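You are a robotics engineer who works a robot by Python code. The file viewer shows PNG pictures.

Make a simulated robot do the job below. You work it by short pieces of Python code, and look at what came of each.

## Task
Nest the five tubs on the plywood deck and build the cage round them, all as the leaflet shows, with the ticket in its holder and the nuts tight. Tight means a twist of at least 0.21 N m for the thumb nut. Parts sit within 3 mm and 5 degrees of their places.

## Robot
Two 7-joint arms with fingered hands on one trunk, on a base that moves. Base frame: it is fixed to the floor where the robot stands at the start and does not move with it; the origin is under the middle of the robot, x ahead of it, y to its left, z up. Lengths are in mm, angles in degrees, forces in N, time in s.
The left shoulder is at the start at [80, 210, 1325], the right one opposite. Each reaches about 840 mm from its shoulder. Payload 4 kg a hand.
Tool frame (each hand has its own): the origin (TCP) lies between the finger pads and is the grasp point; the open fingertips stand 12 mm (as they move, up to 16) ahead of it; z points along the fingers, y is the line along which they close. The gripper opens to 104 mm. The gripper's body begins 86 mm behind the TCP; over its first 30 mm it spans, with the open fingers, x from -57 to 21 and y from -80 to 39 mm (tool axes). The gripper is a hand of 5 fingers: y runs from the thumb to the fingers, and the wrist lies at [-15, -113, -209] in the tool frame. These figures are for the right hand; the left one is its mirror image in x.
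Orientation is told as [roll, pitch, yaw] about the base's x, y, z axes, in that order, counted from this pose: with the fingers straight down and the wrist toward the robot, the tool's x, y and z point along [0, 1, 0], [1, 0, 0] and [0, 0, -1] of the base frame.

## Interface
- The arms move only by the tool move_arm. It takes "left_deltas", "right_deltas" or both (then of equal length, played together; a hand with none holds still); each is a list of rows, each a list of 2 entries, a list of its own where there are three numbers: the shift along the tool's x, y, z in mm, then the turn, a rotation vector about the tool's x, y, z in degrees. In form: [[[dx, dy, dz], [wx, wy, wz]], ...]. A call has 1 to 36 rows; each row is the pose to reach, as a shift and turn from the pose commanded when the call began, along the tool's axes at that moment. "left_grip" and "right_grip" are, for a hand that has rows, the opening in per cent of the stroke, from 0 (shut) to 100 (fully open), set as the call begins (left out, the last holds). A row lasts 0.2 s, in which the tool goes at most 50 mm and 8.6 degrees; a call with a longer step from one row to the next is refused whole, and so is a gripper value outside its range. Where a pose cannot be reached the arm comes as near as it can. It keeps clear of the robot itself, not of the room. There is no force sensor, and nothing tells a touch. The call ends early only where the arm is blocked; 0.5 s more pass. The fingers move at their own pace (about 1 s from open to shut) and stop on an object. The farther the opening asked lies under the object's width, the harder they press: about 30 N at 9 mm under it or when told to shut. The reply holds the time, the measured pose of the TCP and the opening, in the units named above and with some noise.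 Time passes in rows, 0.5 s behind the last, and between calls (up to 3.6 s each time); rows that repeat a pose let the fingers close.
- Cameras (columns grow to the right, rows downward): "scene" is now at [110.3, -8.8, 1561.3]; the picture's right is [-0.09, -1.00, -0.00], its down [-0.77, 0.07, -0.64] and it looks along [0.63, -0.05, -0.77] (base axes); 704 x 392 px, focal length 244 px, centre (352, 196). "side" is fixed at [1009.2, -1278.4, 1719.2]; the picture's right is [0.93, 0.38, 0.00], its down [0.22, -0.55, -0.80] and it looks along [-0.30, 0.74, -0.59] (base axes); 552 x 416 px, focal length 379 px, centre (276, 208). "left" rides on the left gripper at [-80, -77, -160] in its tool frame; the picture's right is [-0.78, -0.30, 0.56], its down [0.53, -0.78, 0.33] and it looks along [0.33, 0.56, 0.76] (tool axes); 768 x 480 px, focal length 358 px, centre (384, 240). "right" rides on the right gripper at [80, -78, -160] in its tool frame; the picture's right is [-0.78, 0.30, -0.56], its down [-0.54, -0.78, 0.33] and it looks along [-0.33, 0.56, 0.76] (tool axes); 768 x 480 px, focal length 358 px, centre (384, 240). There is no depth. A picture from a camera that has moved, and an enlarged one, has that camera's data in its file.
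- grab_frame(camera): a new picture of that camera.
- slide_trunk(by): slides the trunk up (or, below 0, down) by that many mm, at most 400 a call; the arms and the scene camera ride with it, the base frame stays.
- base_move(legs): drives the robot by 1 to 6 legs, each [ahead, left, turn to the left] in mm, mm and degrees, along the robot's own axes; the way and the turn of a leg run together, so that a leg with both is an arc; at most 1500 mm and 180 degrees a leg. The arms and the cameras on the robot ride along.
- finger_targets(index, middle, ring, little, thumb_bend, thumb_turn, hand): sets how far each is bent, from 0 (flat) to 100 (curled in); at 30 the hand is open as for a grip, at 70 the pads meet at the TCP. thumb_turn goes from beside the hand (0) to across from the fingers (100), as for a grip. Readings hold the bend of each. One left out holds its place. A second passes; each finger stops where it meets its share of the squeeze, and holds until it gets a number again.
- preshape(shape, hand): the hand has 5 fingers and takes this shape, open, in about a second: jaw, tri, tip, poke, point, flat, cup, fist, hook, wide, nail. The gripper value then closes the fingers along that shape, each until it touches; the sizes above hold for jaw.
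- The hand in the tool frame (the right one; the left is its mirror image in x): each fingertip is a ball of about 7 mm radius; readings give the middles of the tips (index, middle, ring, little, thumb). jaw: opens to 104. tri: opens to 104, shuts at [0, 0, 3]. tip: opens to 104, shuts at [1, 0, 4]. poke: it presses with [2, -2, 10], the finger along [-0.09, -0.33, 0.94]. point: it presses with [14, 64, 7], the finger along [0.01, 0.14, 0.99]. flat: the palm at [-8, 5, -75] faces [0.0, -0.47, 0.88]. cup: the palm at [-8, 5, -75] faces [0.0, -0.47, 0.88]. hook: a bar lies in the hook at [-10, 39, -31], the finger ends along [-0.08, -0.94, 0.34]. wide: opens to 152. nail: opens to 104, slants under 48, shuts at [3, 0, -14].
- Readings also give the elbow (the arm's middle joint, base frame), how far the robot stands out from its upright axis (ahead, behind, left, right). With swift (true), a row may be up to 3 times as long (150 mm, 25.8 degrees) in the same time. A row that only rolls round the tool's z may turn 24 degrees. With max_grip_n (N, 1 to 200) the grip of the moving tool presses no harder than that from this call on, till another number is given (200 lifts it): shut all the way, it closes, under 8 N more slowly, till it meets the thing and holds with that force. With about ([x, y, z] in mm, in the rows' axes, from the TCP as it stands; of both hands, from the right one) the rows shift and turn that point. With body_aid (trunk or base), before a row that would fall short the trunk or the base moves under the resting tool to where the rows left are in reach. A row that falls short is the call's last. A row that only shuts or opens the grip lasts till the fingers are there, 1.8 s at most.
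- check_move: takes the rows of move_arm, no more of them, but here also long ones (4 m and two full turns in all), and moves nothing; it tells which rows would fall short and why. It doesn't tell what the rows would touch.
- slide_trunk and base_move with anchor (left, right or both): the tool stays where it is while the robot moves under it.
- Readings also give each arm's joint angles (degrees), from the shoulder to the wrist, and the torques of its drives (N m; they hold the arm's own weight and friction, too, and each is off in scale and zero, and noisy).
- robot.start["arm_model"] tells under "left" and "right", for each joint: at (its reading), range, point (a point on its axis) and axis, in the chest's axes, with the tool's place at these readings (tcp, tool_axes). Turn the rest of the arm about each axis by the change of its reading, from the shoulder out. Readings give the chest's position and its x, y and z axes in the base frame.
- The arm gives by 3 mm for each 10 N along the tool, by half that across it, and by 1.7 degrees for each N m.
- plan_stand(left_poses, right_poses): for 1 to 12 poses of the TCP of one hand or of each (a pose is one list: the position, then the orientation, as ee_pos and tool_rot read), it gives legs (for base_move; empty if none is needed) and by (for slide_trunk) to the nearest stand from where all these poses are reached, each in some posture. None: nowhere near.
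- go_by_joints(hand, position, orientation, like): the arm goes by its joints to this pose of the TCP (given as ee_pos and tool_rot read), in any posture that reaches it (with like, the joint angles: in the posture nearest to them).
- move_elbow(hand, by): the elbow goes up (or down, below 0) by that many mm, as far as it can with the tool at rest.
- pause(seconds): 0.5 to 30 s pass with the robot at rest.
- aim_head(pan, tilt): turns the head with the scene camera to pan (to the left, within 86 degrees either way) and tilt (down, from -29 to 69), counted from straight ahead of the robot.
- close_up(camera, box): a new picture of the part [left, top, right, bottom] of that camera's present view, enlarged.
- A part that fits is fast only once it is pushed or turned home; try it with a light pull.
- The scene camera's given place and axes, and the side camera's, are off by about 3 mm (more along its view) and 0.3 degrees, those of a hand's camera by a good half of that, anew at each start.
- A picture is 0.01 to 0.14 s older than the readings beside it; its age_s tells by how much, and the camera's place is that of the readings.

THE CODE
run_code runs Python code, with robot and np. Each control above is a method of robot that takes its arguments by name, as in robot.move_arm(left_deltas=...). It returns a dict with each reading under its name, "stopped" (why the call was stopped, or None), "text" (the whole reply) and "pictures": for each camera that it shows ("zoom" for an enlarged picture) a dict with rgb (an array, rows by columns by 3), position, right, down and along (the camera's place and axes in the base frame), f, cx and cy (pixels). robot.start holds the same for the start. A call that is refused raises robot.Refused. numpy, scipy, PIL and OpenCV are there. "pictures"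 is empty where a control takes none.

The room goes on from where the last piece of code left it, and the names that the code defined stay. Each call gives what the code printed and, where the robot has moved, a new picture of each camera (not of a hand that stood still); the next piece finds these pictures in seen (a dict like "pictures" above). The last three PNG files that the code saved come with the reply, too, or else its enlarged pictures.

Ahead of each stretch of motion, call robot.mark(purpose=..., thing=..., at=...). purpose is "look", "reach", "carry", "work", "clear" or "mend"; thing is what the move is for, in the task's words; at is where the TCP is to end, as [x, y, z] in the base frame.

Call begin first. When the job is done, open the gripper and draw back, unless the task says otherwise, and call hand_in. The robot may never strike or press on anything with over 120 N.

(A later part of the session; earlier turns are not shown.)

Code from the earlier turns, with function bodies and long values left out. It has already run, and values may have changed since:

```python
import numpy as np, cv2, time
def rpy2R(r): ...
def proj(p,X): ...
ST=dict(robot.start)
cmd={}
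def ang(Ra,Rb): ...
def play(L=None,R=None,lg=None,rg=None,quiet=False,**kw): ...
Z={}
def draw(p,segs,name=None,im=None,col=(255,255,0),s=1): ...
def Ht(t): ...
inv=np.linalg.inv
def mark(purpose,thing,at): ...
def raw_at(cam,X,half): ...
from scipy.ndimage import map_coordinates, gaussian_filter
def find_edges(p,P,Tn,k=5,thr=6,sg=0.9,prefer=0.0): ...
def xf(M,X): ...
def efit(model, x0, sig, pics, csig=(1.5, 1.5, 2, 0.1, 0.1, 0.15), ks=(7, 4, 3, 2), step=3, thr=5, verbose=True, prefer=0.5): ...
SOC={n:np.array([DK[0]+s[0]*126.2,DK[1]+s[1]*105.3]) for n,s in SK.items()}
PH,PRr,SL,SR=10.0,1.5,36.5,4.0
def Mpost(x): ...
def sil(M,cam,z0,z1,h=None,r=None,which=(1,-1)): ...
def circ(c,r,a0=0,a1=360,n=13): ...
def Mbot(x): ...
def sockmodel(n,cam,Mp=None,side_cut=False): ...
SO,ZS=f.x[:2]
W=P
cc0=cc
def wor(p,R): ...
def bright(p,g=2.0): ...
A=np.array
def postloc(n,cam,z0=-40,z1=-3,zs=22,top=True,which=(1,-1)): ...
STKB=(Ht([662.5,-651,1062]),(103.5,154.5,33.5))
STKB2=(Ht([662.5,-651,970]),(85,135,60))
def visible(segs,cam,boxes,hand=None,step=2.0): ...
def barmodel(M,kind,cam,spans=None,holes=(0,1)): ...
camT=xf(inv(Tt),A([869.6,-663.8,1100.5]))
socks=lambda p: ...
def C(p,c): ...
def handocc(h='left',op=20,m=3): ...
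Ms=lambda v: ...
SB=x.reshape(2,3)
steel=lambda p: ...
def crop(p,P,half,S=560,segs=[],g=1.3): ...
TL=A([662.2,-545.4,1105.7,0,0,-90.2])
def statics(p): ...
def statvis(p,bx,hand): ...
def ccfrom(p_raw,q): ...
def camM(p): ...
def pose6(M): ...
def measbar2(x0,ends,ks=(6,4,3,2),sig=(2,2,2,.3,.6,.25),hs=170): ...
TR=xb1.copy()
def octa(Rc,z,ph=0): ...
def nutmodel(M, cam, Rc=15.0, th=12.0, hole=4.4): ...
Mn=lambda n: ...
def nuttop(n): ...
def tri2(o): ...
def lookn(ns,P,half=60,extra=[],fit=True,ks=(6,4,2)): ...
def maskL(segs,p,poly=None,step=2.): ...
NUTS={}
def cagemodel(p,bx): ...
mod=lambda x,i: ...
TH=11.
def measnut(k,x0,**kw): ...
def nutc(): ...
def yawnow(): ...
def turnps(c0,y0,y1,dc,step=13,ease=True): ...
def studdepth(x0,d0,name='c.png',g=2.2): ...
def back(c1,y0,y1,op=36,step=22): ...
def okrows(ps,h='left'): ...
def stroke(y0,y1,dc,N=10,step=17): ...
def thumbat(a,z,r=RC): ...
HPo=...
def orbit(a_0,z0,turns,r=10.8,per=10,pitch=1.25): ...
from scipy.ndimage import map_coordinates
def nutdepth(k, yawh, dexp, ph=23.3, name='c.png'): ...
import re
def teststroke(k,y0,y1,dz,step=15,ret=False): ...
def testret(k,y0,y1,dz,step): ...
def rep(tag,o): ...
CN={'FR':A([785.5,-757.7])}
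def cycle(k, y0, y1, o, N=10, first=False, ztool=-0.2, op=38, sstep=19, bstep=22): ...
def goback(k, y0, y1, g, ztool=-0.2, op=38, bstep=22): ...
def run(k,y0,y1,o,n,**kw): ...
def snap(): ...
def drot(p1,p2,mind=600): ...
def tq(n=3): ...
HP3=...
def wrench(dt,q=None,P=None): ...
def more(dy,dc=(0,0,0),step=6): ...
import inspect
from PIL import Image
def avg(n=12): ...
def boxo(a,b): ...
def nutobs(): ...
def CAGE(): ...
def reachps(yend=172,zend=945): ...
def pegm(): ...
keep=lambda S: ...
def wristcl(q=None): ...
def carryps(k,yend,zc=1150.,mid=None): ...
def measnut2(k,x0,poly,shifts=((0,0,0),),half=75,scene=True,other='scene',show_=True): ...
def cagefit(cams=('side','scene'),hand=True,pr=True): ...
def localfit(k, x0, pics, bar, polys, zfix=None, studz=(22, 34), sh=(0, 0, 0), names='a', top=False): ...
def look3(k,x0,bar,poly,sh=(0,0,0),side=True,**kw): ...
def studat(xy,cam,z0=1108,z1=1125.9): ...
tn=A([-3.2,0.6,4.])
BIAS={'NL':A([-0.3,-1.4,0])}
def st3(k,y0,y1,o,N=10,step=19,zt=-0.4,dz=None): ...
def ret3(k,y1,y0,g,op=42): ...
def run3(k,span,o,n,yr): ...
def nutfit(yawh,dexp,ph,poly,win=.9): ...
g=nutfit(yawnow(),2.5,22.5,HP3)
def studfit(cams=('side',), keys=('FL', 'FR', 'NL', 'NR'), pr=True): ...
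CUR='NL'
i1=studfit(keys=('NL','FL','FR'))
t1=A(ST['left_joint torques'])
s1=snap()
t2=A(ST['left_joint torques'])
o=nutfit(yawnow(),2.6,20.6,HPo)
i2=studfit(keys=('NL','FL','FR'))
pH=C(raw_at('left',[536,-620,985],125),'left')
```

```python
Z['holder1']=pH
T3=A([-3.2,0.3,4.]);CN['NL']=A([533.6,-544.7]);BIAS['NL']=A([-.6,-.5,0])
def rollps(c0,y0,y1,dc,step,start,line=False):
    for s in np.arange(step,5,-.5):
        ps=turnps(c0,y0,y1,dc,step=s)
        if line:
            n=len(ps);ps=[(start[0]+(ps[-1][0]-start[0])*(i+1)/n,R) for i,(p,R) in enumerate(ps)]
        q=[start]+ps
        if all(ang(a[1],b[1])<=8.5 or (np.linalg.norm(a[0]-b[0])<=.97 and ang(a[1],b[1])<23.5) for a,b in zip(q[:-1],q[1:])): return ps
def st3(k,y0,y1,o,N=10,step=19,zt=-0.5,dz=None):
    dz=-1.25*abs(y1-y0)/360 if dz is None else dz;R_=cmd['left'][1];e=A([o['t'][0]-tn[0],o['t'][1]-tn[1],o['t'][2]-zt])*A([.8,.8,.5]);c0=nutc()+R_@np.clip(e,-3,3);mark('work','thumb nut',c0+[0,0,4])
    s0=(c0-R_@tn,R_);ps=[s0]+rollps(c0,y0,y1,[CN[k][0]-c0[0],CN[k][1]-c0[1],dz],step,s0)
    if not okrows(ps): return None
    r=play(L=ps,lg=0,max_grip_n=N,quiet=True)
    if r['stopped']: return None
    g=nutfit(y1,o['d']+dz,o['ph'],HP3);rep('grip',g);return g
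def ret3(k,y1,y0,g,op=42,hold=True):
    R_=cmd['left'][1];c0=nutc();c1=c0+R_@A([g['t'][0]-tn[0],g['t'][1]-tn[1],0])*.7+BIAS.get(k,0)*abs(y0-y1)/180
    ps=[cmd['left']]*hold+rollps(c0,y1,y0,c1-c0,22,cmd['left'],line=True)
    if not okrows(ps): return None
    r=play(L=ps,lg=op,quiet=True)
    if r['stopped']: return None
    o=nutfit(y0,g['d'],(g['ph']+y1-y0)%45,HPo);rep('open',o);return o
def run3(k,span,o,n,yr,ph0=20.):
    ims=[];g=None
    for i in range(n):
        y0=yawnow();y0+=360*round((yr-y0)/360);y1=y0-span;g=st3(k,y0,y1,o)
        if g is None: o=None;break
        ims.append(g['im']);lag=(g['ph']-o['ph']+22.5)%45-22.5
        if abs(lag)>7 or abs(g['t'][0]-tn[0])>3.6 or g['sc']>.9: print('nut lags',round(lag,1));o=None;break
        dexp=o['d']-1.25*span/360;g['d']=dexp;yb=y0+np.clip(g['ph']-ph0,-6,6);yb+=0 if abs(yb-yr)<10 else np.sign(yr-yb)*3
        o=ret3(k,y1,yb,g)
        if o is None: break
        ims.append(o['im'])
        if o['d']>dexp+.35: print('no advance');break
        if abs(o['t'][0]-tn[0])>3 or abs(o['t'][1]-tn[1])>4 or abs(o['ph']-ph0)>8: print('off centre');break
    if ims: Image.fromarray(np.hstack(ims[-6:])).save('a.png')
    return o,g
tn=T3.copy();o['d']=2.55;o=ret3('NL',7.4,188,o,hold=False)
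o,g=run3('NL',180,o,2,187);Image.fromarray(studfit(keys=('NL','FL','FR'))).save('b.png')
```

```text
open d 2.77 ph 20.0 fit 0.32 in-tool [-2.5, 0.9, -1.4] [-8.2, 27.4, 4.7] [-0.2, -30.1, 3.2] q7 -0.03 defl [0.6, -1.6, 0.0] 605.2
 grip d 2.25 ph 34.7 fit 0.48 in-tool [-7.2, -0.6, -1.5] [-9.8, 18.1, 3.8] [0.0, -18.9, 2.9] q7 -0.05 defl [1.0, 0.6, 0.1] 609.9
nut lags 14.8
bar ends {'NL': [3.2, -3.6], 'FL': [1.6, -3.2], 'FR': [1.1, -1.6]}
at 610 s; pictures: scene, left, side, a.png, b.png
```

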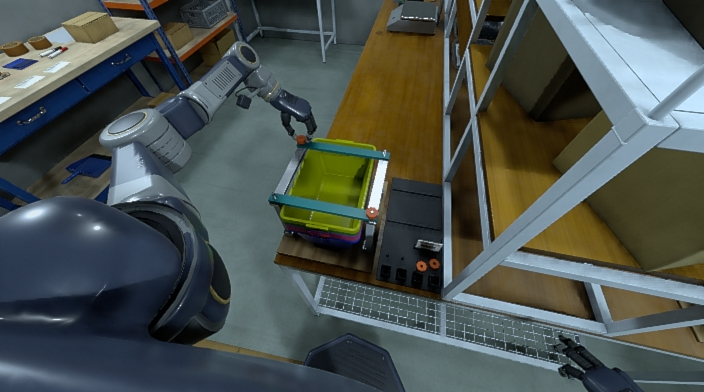

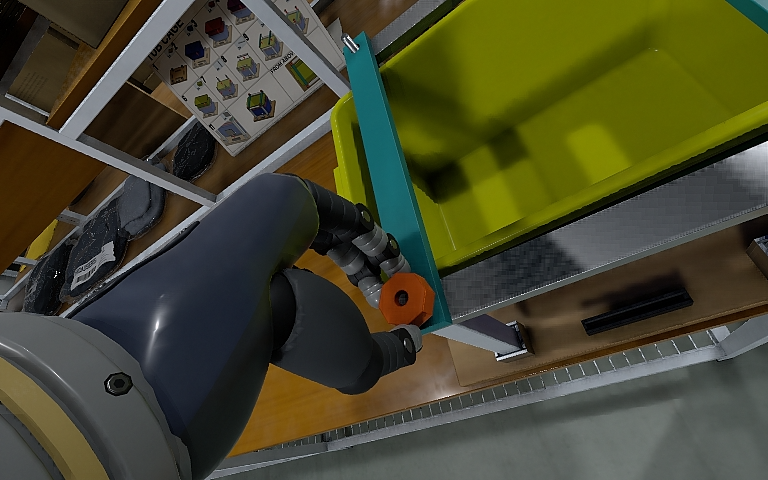

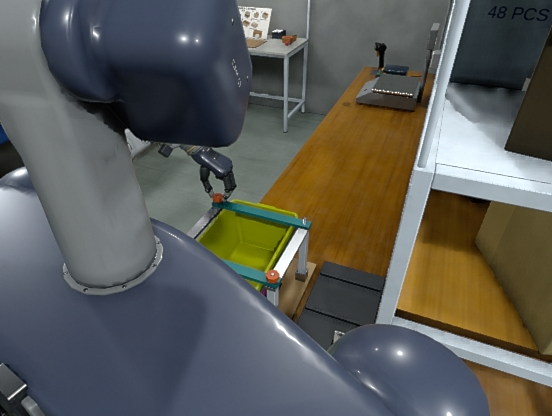

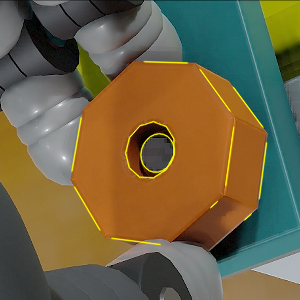

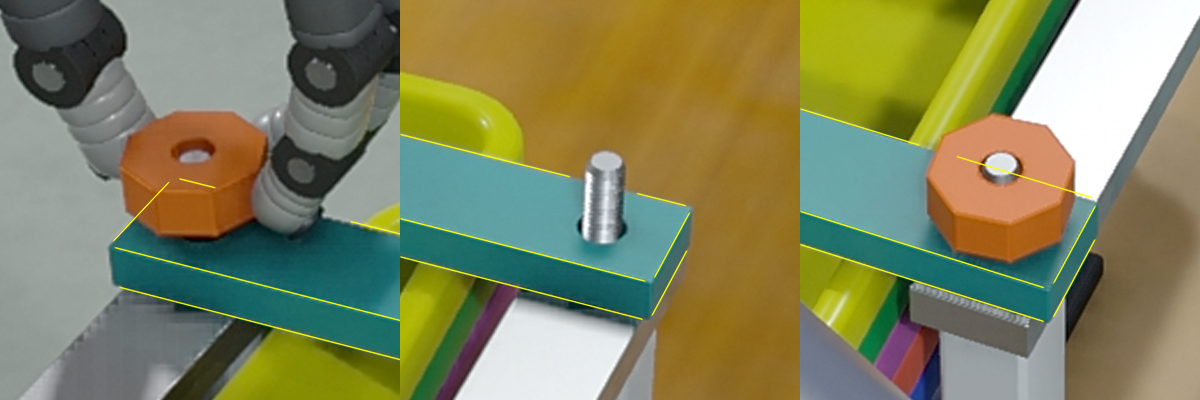

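```python
print(SOC,SO,ZS,PH,PRr);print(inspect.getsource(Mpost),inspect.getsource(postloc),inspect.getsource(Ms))
p=raw_at('side',[790,-560,930],60)
x,pp,sd=efit(lambda x,i:[S+[x[0],x[1],0] for S in visible(sockmodel('FL',p),p,[(Ht([*W['FL'][:2],1000]),(9.6,9.6,90.3)),STKB,STKB2])],[0,0],[3,3],[p],csig=(.001,)*6,ks=(6,3,2),step=1);print('FL socket',x,sd)
i1=crop(p,A([789,-546,925.]),40,S=500,segs=sockmodel('FL',p),g=1.5)[1]
pH=C(raw_at('left',[536,-560,1000],90),'left');Z['lean1']=pH
sm=visible(sockmodel('NL',pH),pH,[(Ht([*W['NL'][:2],1000]),(9.6,9.6,90.3))],(np.zeros((1,3)),A([0.])))
x,pp,sd=efit(lambda x,i:sm,[0.],[1.],[pH],csig=(1,1,1,.15,.15,.15),ks=(9,5,3,2),step=1);pH2=pp[0]
Mv=Ht([*SOC['NL'],0])
draw(bright(pH2,1.7),sm+sil(Mv,pH2,935,1085)+steel(pH2)+barmodel(Mbot(TL),'t',pH2),'a.png',s=2);Image.fromarray(i1).save('b.png')
```

```text
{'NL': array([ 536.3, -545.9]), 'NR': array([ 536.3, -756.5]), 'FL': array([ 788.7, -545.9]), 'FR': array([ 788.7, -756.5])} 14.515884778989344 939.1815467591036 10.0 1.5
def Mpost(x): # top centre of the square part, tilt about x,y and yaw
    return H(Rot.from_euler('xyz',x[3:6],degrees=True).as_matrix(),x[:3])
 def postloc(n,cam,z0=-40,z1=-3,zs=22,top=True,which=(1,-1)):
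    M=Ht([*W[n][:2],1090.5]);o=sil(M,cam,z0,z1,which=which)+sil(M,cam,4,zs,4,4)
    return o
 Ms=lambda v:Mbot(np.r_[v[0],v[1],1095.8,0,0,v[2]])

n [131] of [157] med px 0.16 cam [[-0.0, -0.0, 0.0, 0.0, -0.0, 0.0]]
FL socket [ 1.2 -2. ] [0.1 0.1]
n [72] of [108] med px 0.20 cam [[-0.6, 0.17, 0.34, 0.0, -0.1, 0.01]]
at 610 s; pictures: a.png, b.png
```

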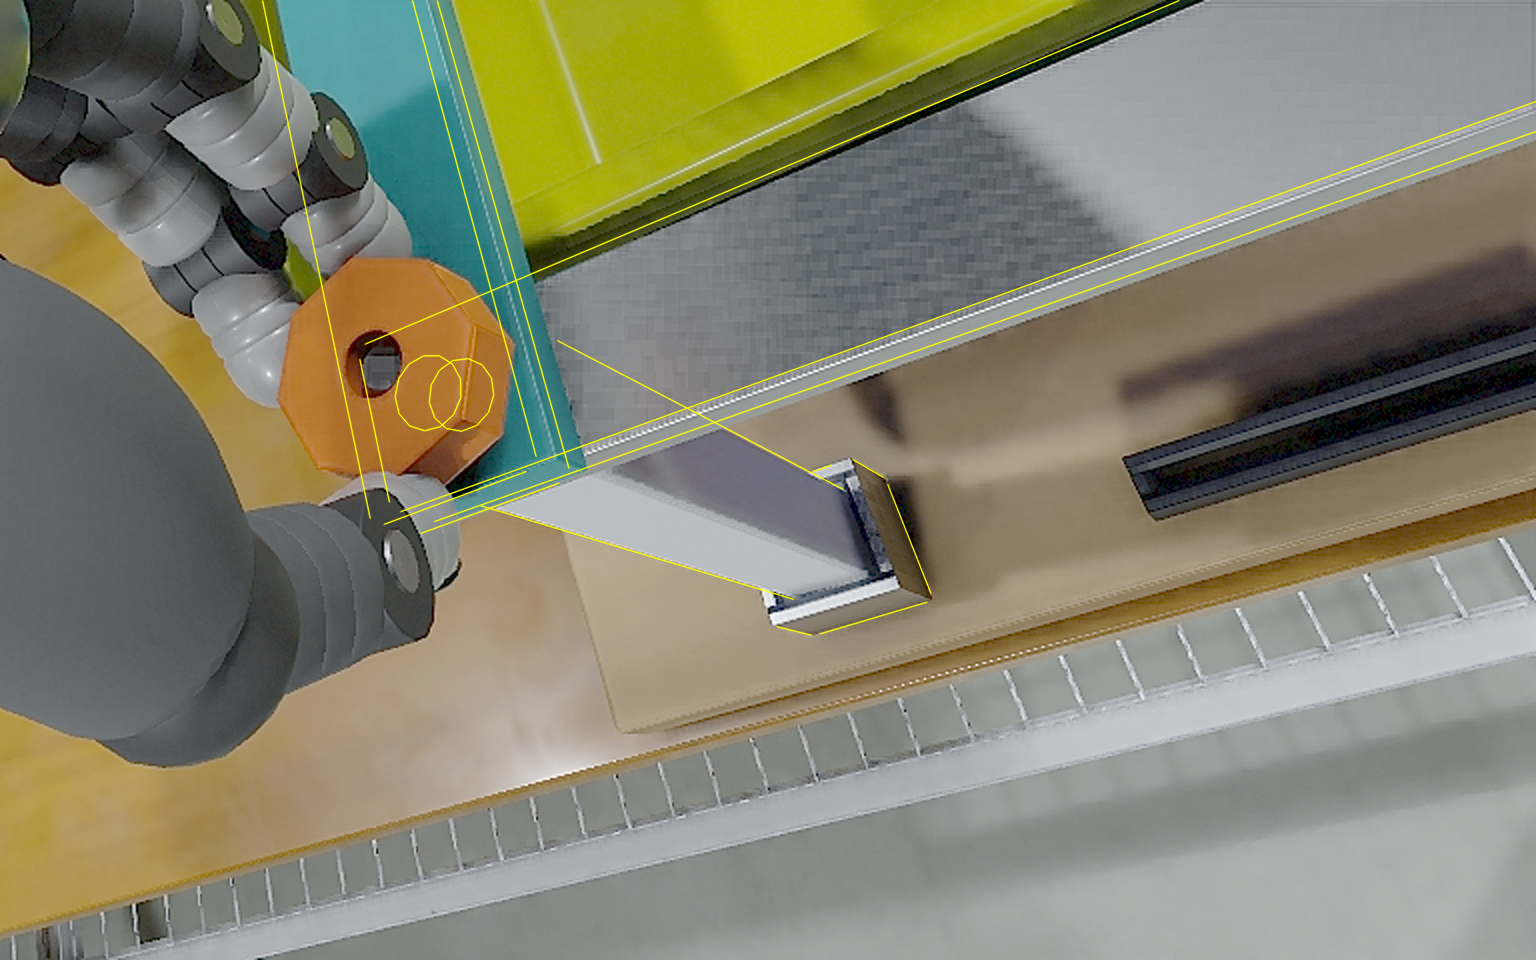

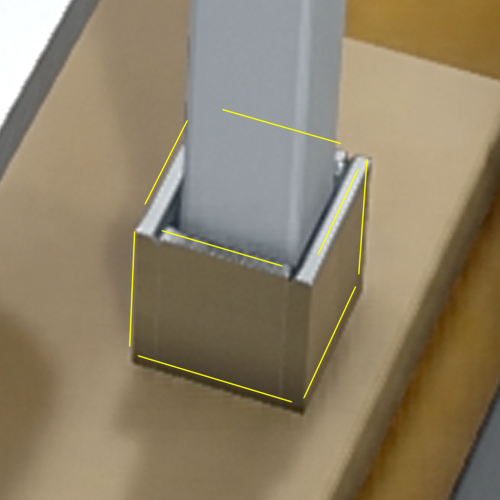

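```python
print(cc0)
def sockv(p,keys): return sum([visible(sockmodel(n,p),p,[(Ht([*W[n][:2],1000]),(9.6,9.6,90.3)),STKB,STKB2],(np.zeros((1,3)),A([0.]))) for n in keys],[])
for nm in('f_side','m_s','m_s2'):
    p=Z[nm];L=sockv(p,['FL','FR']);print(nm,p['f'],p['position'])
    try: print(efit(lambda x,i:[S+[x[0],x[1],0] for S in L],[0,0],[3,3],[p],csig=(.001,)*6,ks=(4,3,2),step=1)[0])
    except Exception as e: print(e)
p=raw_at('side',[790,-650,930],150);print(p['position'],p['along'],Z['f_side']['along'])
for k in('FL','FR'):
    L=sockv(p,[k]);print(k,efit(lambda x,i:[S+[x[0],x[1],0] for S in L],[0,0],[3,3],[p],csig=(.001,)*6,ks=(4,3,2),step=1)[0])
draw(bright(p,1.4),sockv(p,['FL','FR'])+nuttop('n2')+nuttop('n3'),'a.png',s=2)
```

```text
{'scene': array([ 3.4, -1.4, -2.1, -0.1,  0.1, -0. ]), 'left': array([0., 0., 0., 0., 0., 0.]), 'side': array([0., 0., 0., 0., 0., 0.])}
f_side 2275.9 [ 1009.2 -1278.4  1719.2]
n [114] of [150] med px 0.23 cam [[0.0, 0.0, 0.0, -0.0, -0.0, -0.0]]
[-0. -1.]
m_s 1539.6 [ 1009.1 -1279.1  1720.6]
need at least one array to concatenate
m_s2 2275.9 [ 1009.1 -1279.1  1720.6]
need at least one array to concatenate
[ 1009.2 -1278.4  1719.2] [-0.3  0.7 -0.6] [-0.3  0.7 -0.6]
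n [138] of [157] med px 0.11 cam [[-0.0, -0.0, 0.0, 0.0, -0.0, 0.0]]
FL [ 1.2 -2. ]
n [1] of [150] med px 0.05 cam [[0.0, 0.0, -0.0, -0.0, 0.0, -0.0]]
FR [-0.3 -0.1]
at 610 s; pictures: a.png
```

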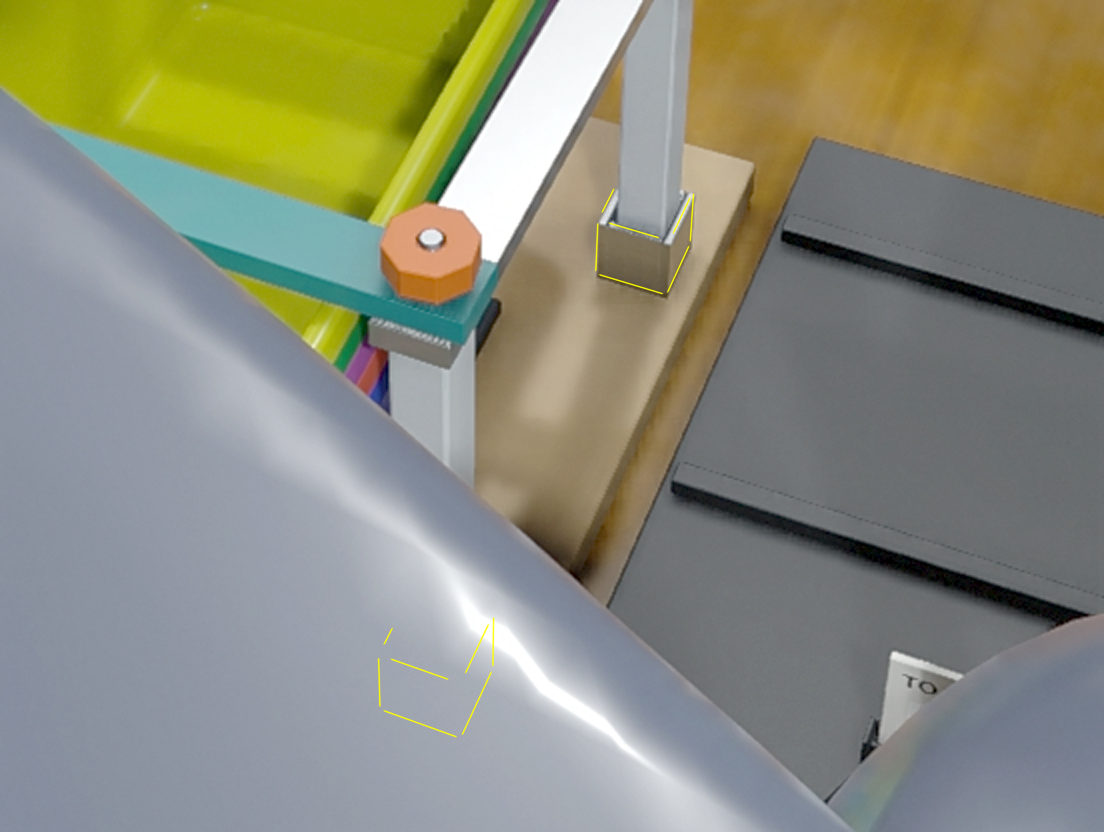

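```python
_raw_at=raw_at
SD=lambda P,h:C(_raw_at('side',P,h),'side')
src={f:inspect.getsource(globals()[f]) for f in('studfit','cagefit','look3','measnut2')}
import linecache
def redef(name,code):
    fn='<re_%s_%d>'%(name,len(linecache.cache));linecache.cache[fn]=(len(code),None,code.splitlines(True),fn);exec(compile(code,fn,'exec'),globals())
redef('studfit',src['studfit'].replace("raw_at('side',","SD("))
redef('cagefit',src['cagefit'].replace("CS(p) if c=='scene' else p","CS(p) if c=='scene' else C(p,'side')"))
redef('look3',src['look3'].replace("raw_at('side',","SD("))
redef('measnut2',src['measnut2'].replace("raw_at('side',","SD("))
p=SD([790,-560,930],60);L=sockv(p,['FL']);print('FL socket',efit(lambda x,i:[S+[x[0],x[1],0] for S in L],[0,0],[3,3],[p],csig=(.001,)*6,ks=(4,3,2),step=1)[0])
i1=studfit(keys=('NL','FL','FR'))
def studtops(keys,zs):
    o={};ims=[]
    for k,z in zip(keys,zs):
        p=SD(W[k],40);L=[circ([*W[k][:2],z],3 if z<1127 else 4.4,0,360,14)];x=efit(lambda x,i:[S+[x[0],x[1],0] for S in L],[0,0],[3,3],[p],csig=(.001,)*6,ks=(5,3,2),step=.6,verbose=False)[0];o[k]=(W[k][:2]+x-SOC[k]).round(1).tolist()
        ims.append(crop(p,W[k],20,S=400,segs=[S+[x[0],x[1],0] for S in L],g=1.4)[1])
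    print('stud - socket',o);return np.hstack(ims)
i2=studtops(('NL','FL','FR'),(1129.1,1126.9,1126.9));Image.fromarray(np.vstack([i1,i2])).save('a.png')
```

```text
n [140] of [157] med px 0.19 cam [[-0.0, 0.0, 0.0, -0.0, -0.0, 0.0]]
FL socket [ 0.3 -0.5]
bar ends {'NL': [1.4, -1.8], 'FL': [0.6, -1.3], 'FR': [0.2, -0.5]}
stud - socket {'NL': [0.0, -0.9], 'FL': [0.3, -0.7], 'FR': [-1.1, -0.2]}
at 610 s; pictures: a.png
```

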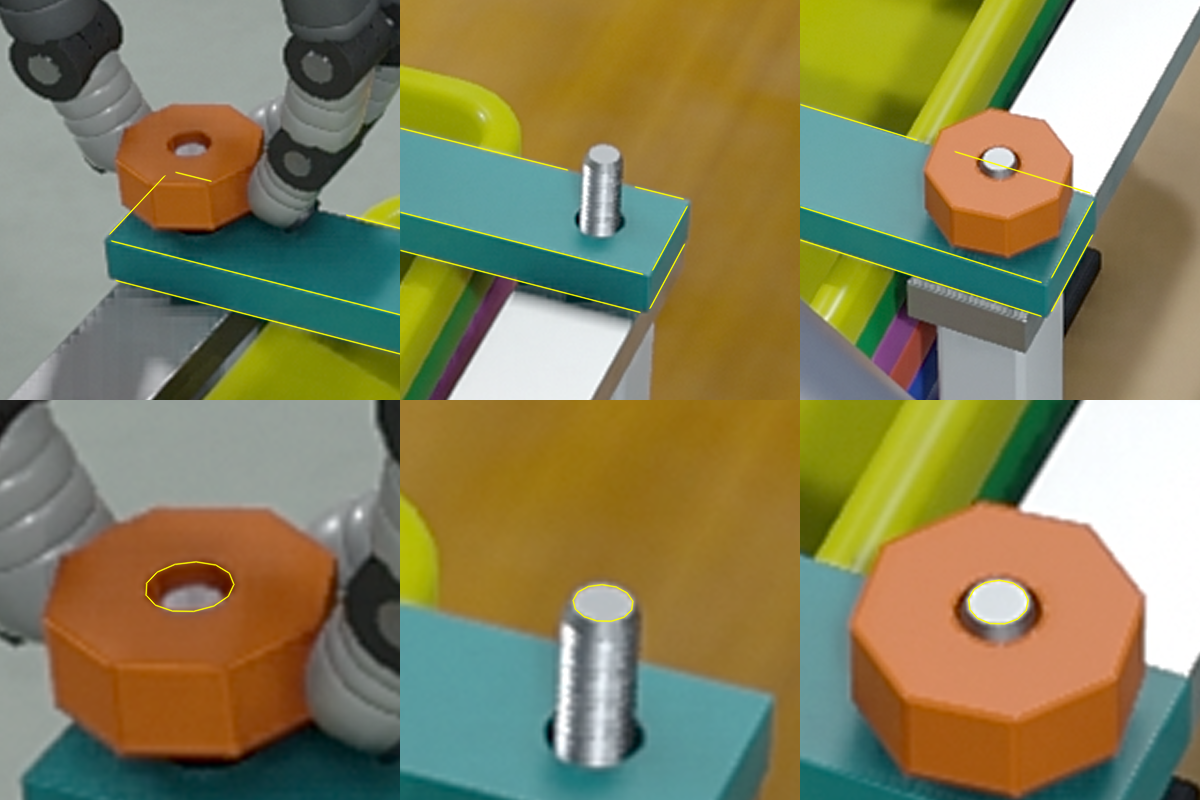

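```python
CN['NL']=A([533.7,-548.4]);BIAS['NL']=A([-.4,.2,0])
T3=A([-0.3,0.5,4.]);tn=A([g['t'][0],g['t'][1],4.]);c1=nutc();tn=T3.copy();c0=nutc();c1[:2]=CN['NL']+BIAS['NL'][:2]
ps=[cmd['left']]+rollps(c0,8,200,c1-c0+[0,0,.3],22,cmd['left'],line=True)
if okrows(ps):
    r=play(L=ps,lg=42,quiet=True);o=nutfit(200,2.2,22.5,HPo);rep('open',o)
    redef('run3',inspect.getsource(run3).replace('ph0=20.','ph0=22.5'))
    o,g=run3('NL',180,o,2,196)
```

```text
open d 2.10 ph 22.8 fit 0.38 in-tool [0.9, 1.1, -1.4] [-8.9, 29.5, 3.9] [0.0, -29.5, 2.6] q7 -0.05 defl [1.8, -0.8, -0.1] 613.7
 grip d 1.94 ph 10.6 fit 0.50 in-tool [-6.2, -1.4, -1.0] [-9.2, 16.9, 4.3] [-0.1, -18.9, 2.3] q7 -0.01 defl [0.6, 0.9, 0.2] 616.6
nut lags -12.2
at 617 s; pictures: scene, left, side, a.png
```

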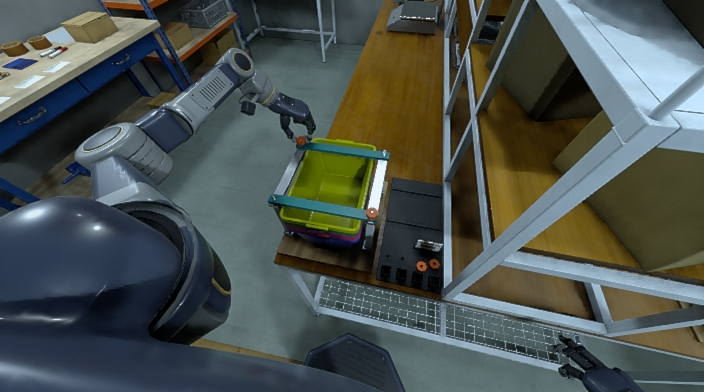

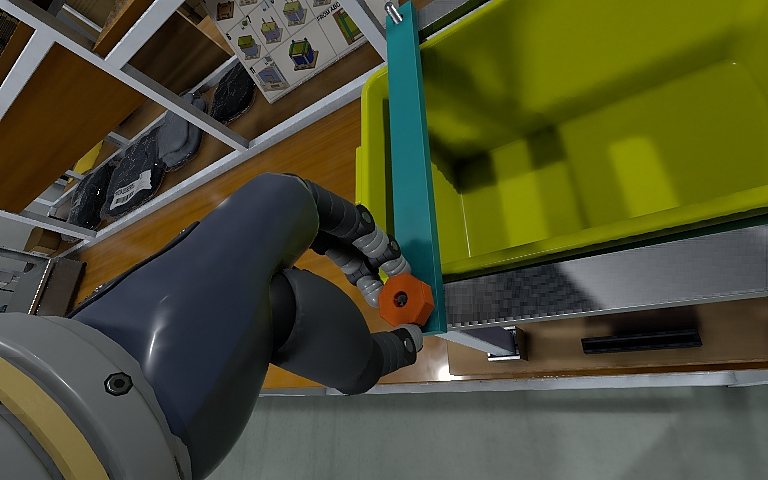

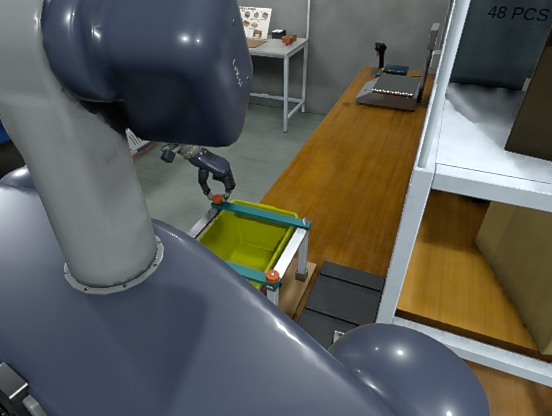

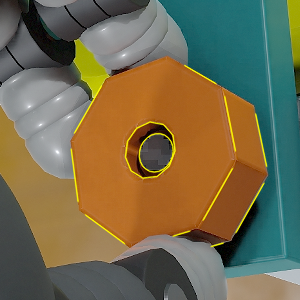

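```python
print(ST['left_fingertips']);i1=studfit(keys=('NL','FL','FR'));i2=studtops(('NL','FL','FR'),(1128.6,1126.9,1126.9));Image.fromarray(np.vstack([i1,i2])).save('a.png');print(g['x'].round(1))
```

```text
[[-9.2, 16.9, 4.3], [9.0, 12.9, 2.4], [24.6, -5.7, -64.2], [37.7, -5.8, -70.2], [-0.1, -18.9, 2.3]]
bar ends {'NL': [1.0, -5.3], 'FL': [0.5, -1.6], 'FR': [0.4, -0.8]}
stud - socket {'NL': [1.2, -0.3], 'FL': [-0.1, -0.6], 'FR': [-1.0, -0.4]}
[ 535.2 -553.7 1128.9    2.2   -1.3   30.6]
at 617 s; pictures: a.png
```

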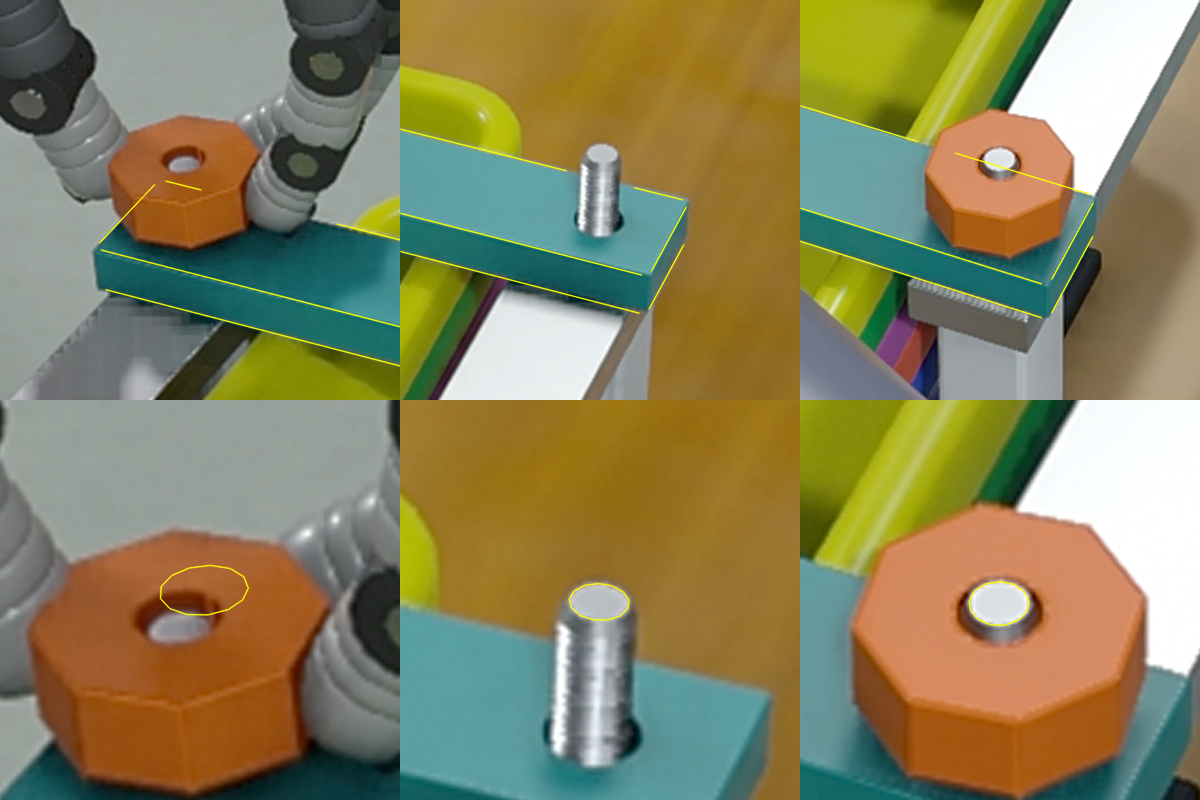

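```python
redef('st3','''def st3(k,y0,y1,o,N=10,step=19,zt=-0.5,dz=None):
    dz=-1.25*abs(y1-y0)/360 if dz is None else dz;c0=nutc();mark('work','thumb nut',c0+[0,0,4])
    ps=[cmd['left']]+rollps(c0,y0,y1,[CN[k][0]-c0[0],CN[k][1]-c0[1],dz],step,cmd['left'])
    if not okrows(ps): return None
    r=play(L=ps,lg=0,max_grip_n=N,quiet=True)
    if r['stopped']: return None
    g=nutfit(y1,o['d']+dz,o['ph'],HP3);rep('grip',g);return g
''')
mark('mend','thumb nut',cmd['left'][0]+[1,5.8,0]);p0,R_=cmd['left']
r=play(L=[(p0+A([.9,5.8,0])*s,R_) for s in(.35,.75,1)],quiet=True)
g=nutfit(20,1.5,10.6,HP3);rep('grip',g);i1=studfit(keys=('NL','FL','FR'))
mark('work','thumb nut',A([*CN['NL'],1125.]))
c0=nutc();c1=c0.copy();c1[:2]=CN['NL']+BIAS['NL'][:2];y0=200+g['ph']-22.5
ps=[cmd['left']]+rollps(c0,20,y0,c1-c0+[0,0,.5],22,cmd['left'],line=True)
if okrows(ps):
    r=play(L=ps,lg=42,quiet=True);o=nutfit(y0,1.6,22.5,HPo);rep('open',o);i2=studfit(keys=('NL','FL','FR'));Image.fromarray(np.vstack([i1,i2])).save('b.png');Image.fromarray(np.hstack([g['im'],o['im']])).save('a.png')
```

```text
grip d 1.88 ph 9.6 fit 0.60 in-tool [-6.4, -0.9, -1.2] [-9.2, 16.9, 4.3] [-0.1, -18.9, 2.3] q7 -0.05 defl [0.8, 0.4, -0.3] 617.5
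bar ends {'NL': [1.7, -2.4], 'FL': [0.9, -1.2], 'FR': [0.2, -0.7]}
 open d 1.74 ph 22.8 fit 0.36 in-tool [1.3, 0.0, -0.3] [-9.0, 27.9, 2.8] [0.0, -30.1, 2.2] q7 -0.03 defl [-1.1, -0.4, -0.4] 621.1
bar ends {'NL': [1.3, -2.5], 'FL': [0.6, -1.2], 'FR': [0.1, -0.7]}
at 621 s; pictures: scene, left, side, b.png, a.png
```

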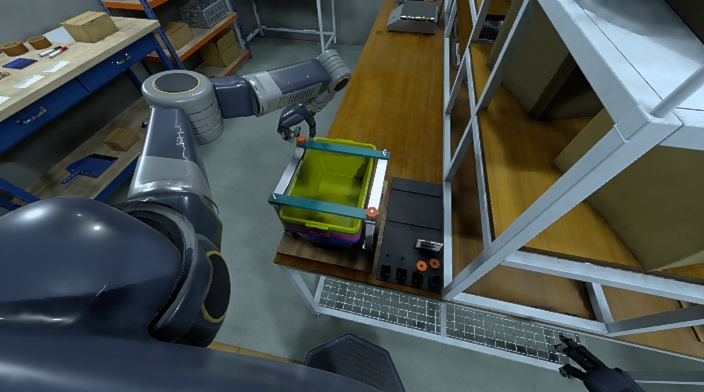

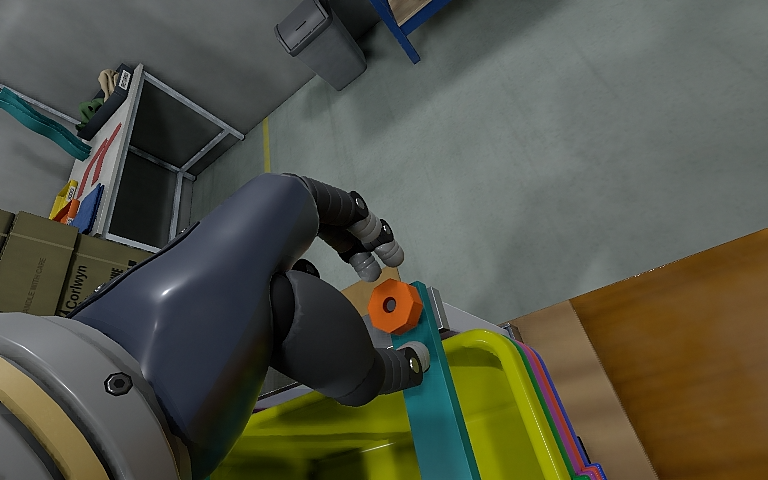

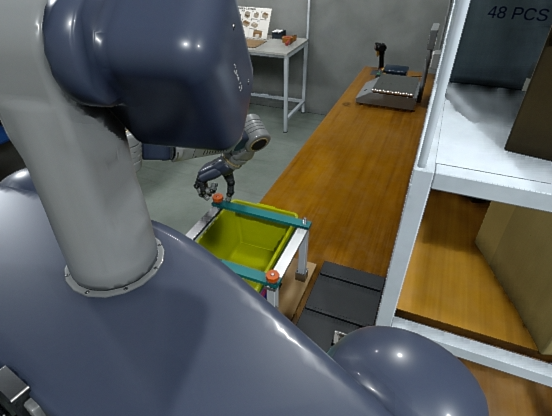

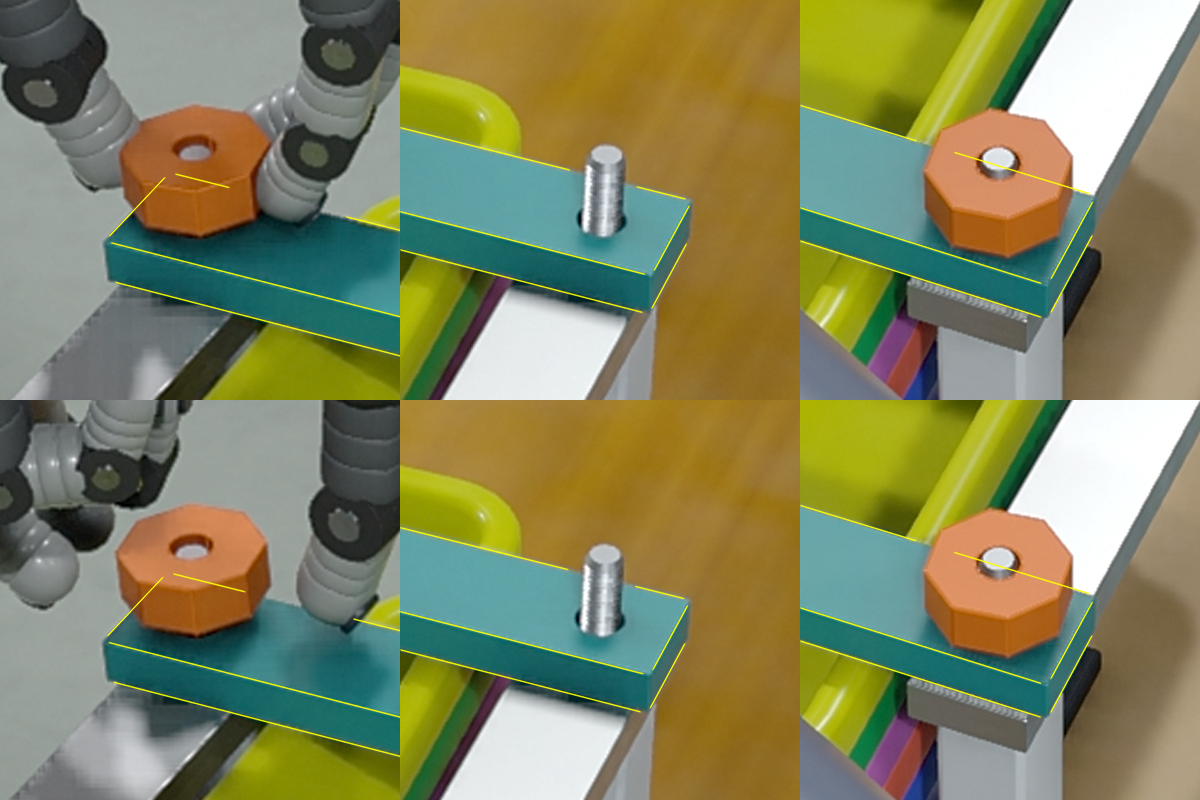

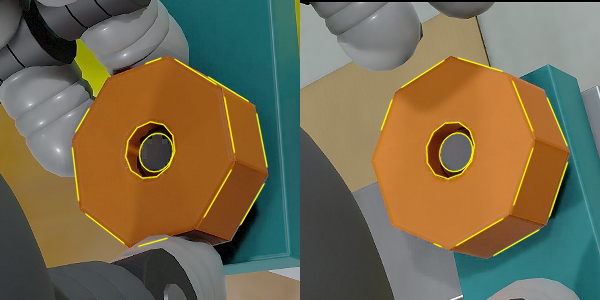

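```python
CN['NL']=A([533.7,-547.9])
o,g=run3('NL',180,o,2,187);Image.fromarray(studfit(keys=('NL','FL','FR'))).save('b.png')
```

```text
grip d 1.46 ph 40.1 fit 0.40 in-tool [3.8, 0.1, -1.2] [-9.3, 14.9, 4.3] [-1.2, -18.8, 3.1] q7 -0.04 defl [-0.3, -0.5, 0.1] 625.0
nut lags 17.3
bar ends {'NL': [-0.2, 2.0], 'FL': [-0.8, -0.5], 'FR': [0.3, -0.4]}
at 625 s; pictures: scene, left, side, a.png, b.png
```

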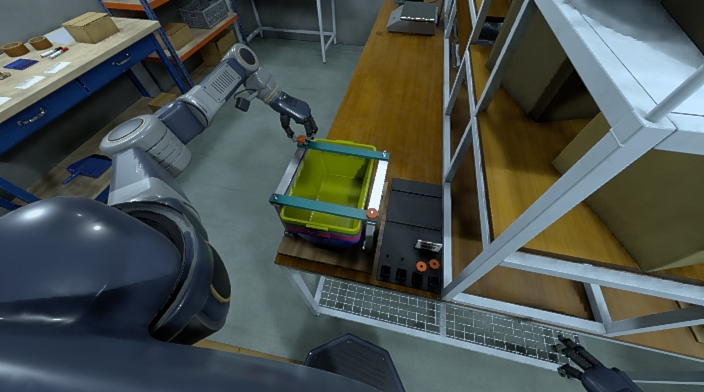

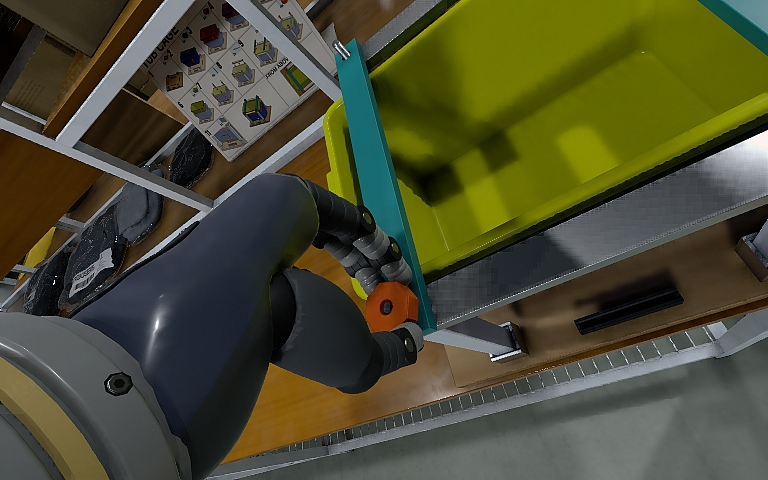

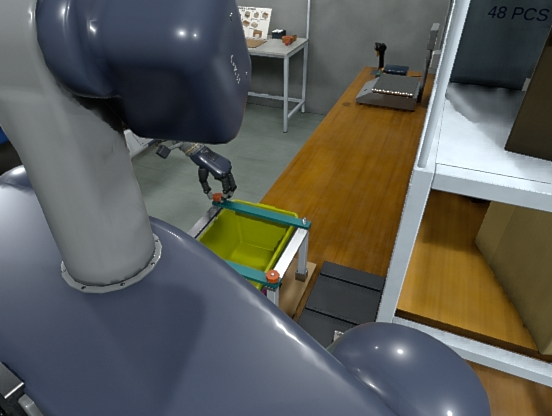

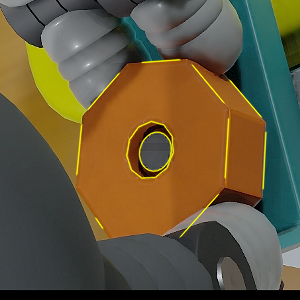

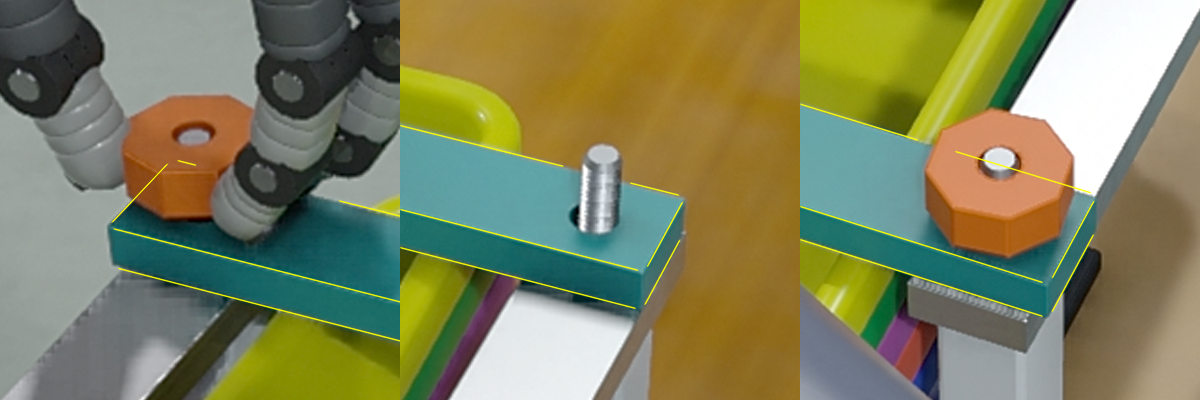

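```python
mark('mend','thumb nut',cmd['left'][0]+[.6,-3.6,0]);p0,R_=cmd['left'];y1=yawnow()
r=play(L=[(p0+A([.7,-3.7,0])*s,R_) for s in(.5,1)],quiet=True);i1=studfit(keys=('NL','FL','FR'))
mark('work','thumb nut',A([*CN['NL'],1125.]))
c0=nutc();c1=c0.copy();c1[:2]=CN['NL']+A([-.3,-.7]);y0=y1+180+g['ph']-22.5
ps=[cmd['left']]+rollps(c0,y1,y0,c1-c0+[0,0,.3],22,cmd['left'],line=True)
if okrows(ps):
    r=play(L=ps,lg=40,quiet=True);o=nutfit(y0,1.3,22.5,HPo);rep('open',o)
    r=play(L=[cmd['left']],lg=0,max_grip_n=25,quiet=True);g=nutfit(y0,o['d'],22.5,HP3);rep('shut',g);print(ST['left_fingertips'],ST['left_bend'])
    Image.fromarray(np.hstack([o['im'],g['im']])).save('a.png')
```

```text
bar ends {'NL': [0.9, -0.5], 'FL': [0.0, -0.9], 'FR': [0.2, -0.6]}
 open d 1.16 ph 21.5 fit 0.35 in-tool [-2.7, -0.2, 0.8] [-8.8, 28.7, 4.4] [0.3, -29.1, 3.3] q7 -0.03 defl [0.5, -2.9, 0.4] 630.2
 shut d 1.46 ph 21.0 fit 0.46 in-tool [-3.5, 0.6, -0.1] [-9.5, 18.2, 3.6] [0.1, -18.0, 2.3] q7 0.01 defl [0.7, -1.5, -0.1] 631.9
[[-9.5, 18.2, 3.6], [10.3, 12.7, 2.5], [24.8, -7.1, -60.9], [36.1, -8.2, -67.2], [0.1, -18.0, 2.3]] [62.0, 66.0, 99.0, 100.0, 61.0, 100.0]
at 632 s; pictures: scene, left, side, a.png
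```

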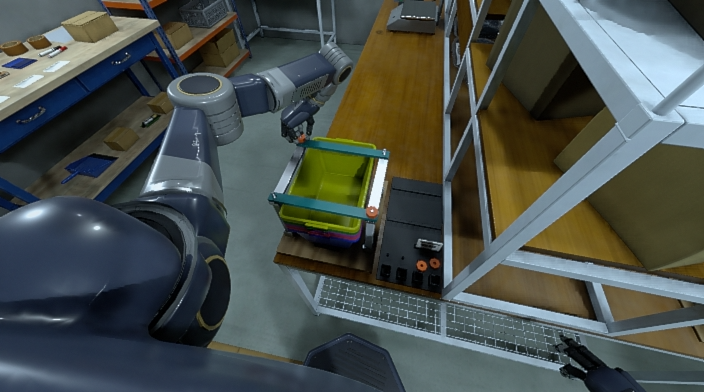

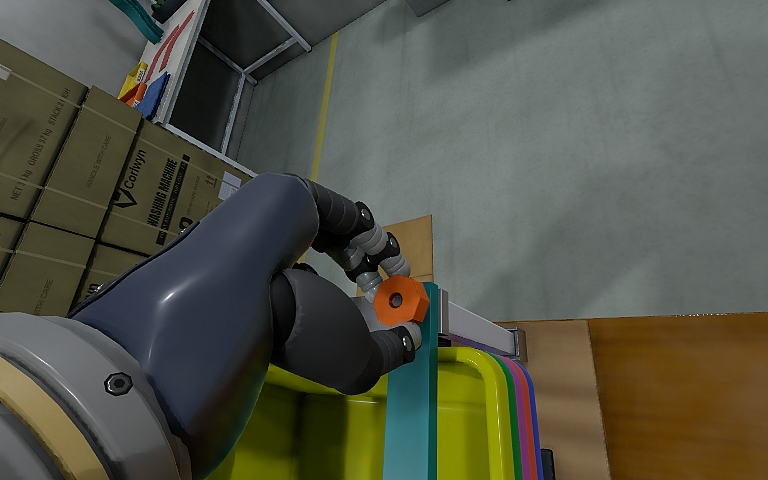

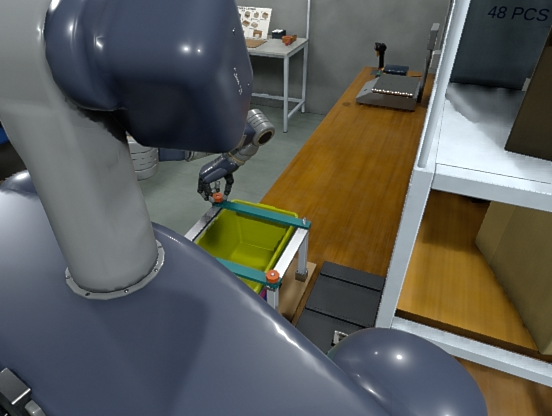

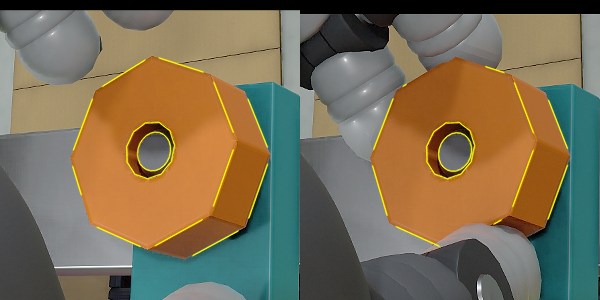

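```python
def turn3(k,y0,y1,g,d0,step=19,dz=None):
    global tn
    tn=A([g['t'][0],g['t'][1],4.]);dz=-1.25*abs(y1-y0)/360 if dz is None else dz;c0=nutc();mark('work','thumb nut',c0+[0,0,4])
    ps=rollps(c0,y0,y1,[CN[k][0]-c0[0],CN[k][1]-c0[1],dz],step,cmd['left'])
    if not okrows(ps): return None
    r=play(L=ps,quiet=True)
    if r['stopped']: return None
    g=nutfit(y1,d0+dz,g['ph'],HP3);rep('grip',g);return g
y1=y0-180;g2=turn3('NL',y0,y1,g,1.16);print(ST['left_fingertips']);Image.fromarray(g2['im']).save('a.png');Image.fromarray(studfit(keys=('NL','FL','FR'))).save('b.png')
```

```text
grip d 0.75 ph 19.1 fit 0.22 in-tool [-3.5, 0.8, -0.3] [-9.1, 17.8, 4.1] [0.1, -18.0, 2.3] q7 -0.05 defl [0.6, -1.1, 0.2] 635.0
[[-9.1, 17.8, 4.1], [10.6, 12.1, 2.3], [24.9, -4.4, -65.5], [37.4, -5.5, -70.3], [0.1, -18.0, 2.3]]
bar ends {'NL': [0.5, -0.5], 'FL': [-0.4, -0.8], 'FR': [0.2, -0.4]}
at 635 s; pictures: scene, left, side, a.png, b.png
```

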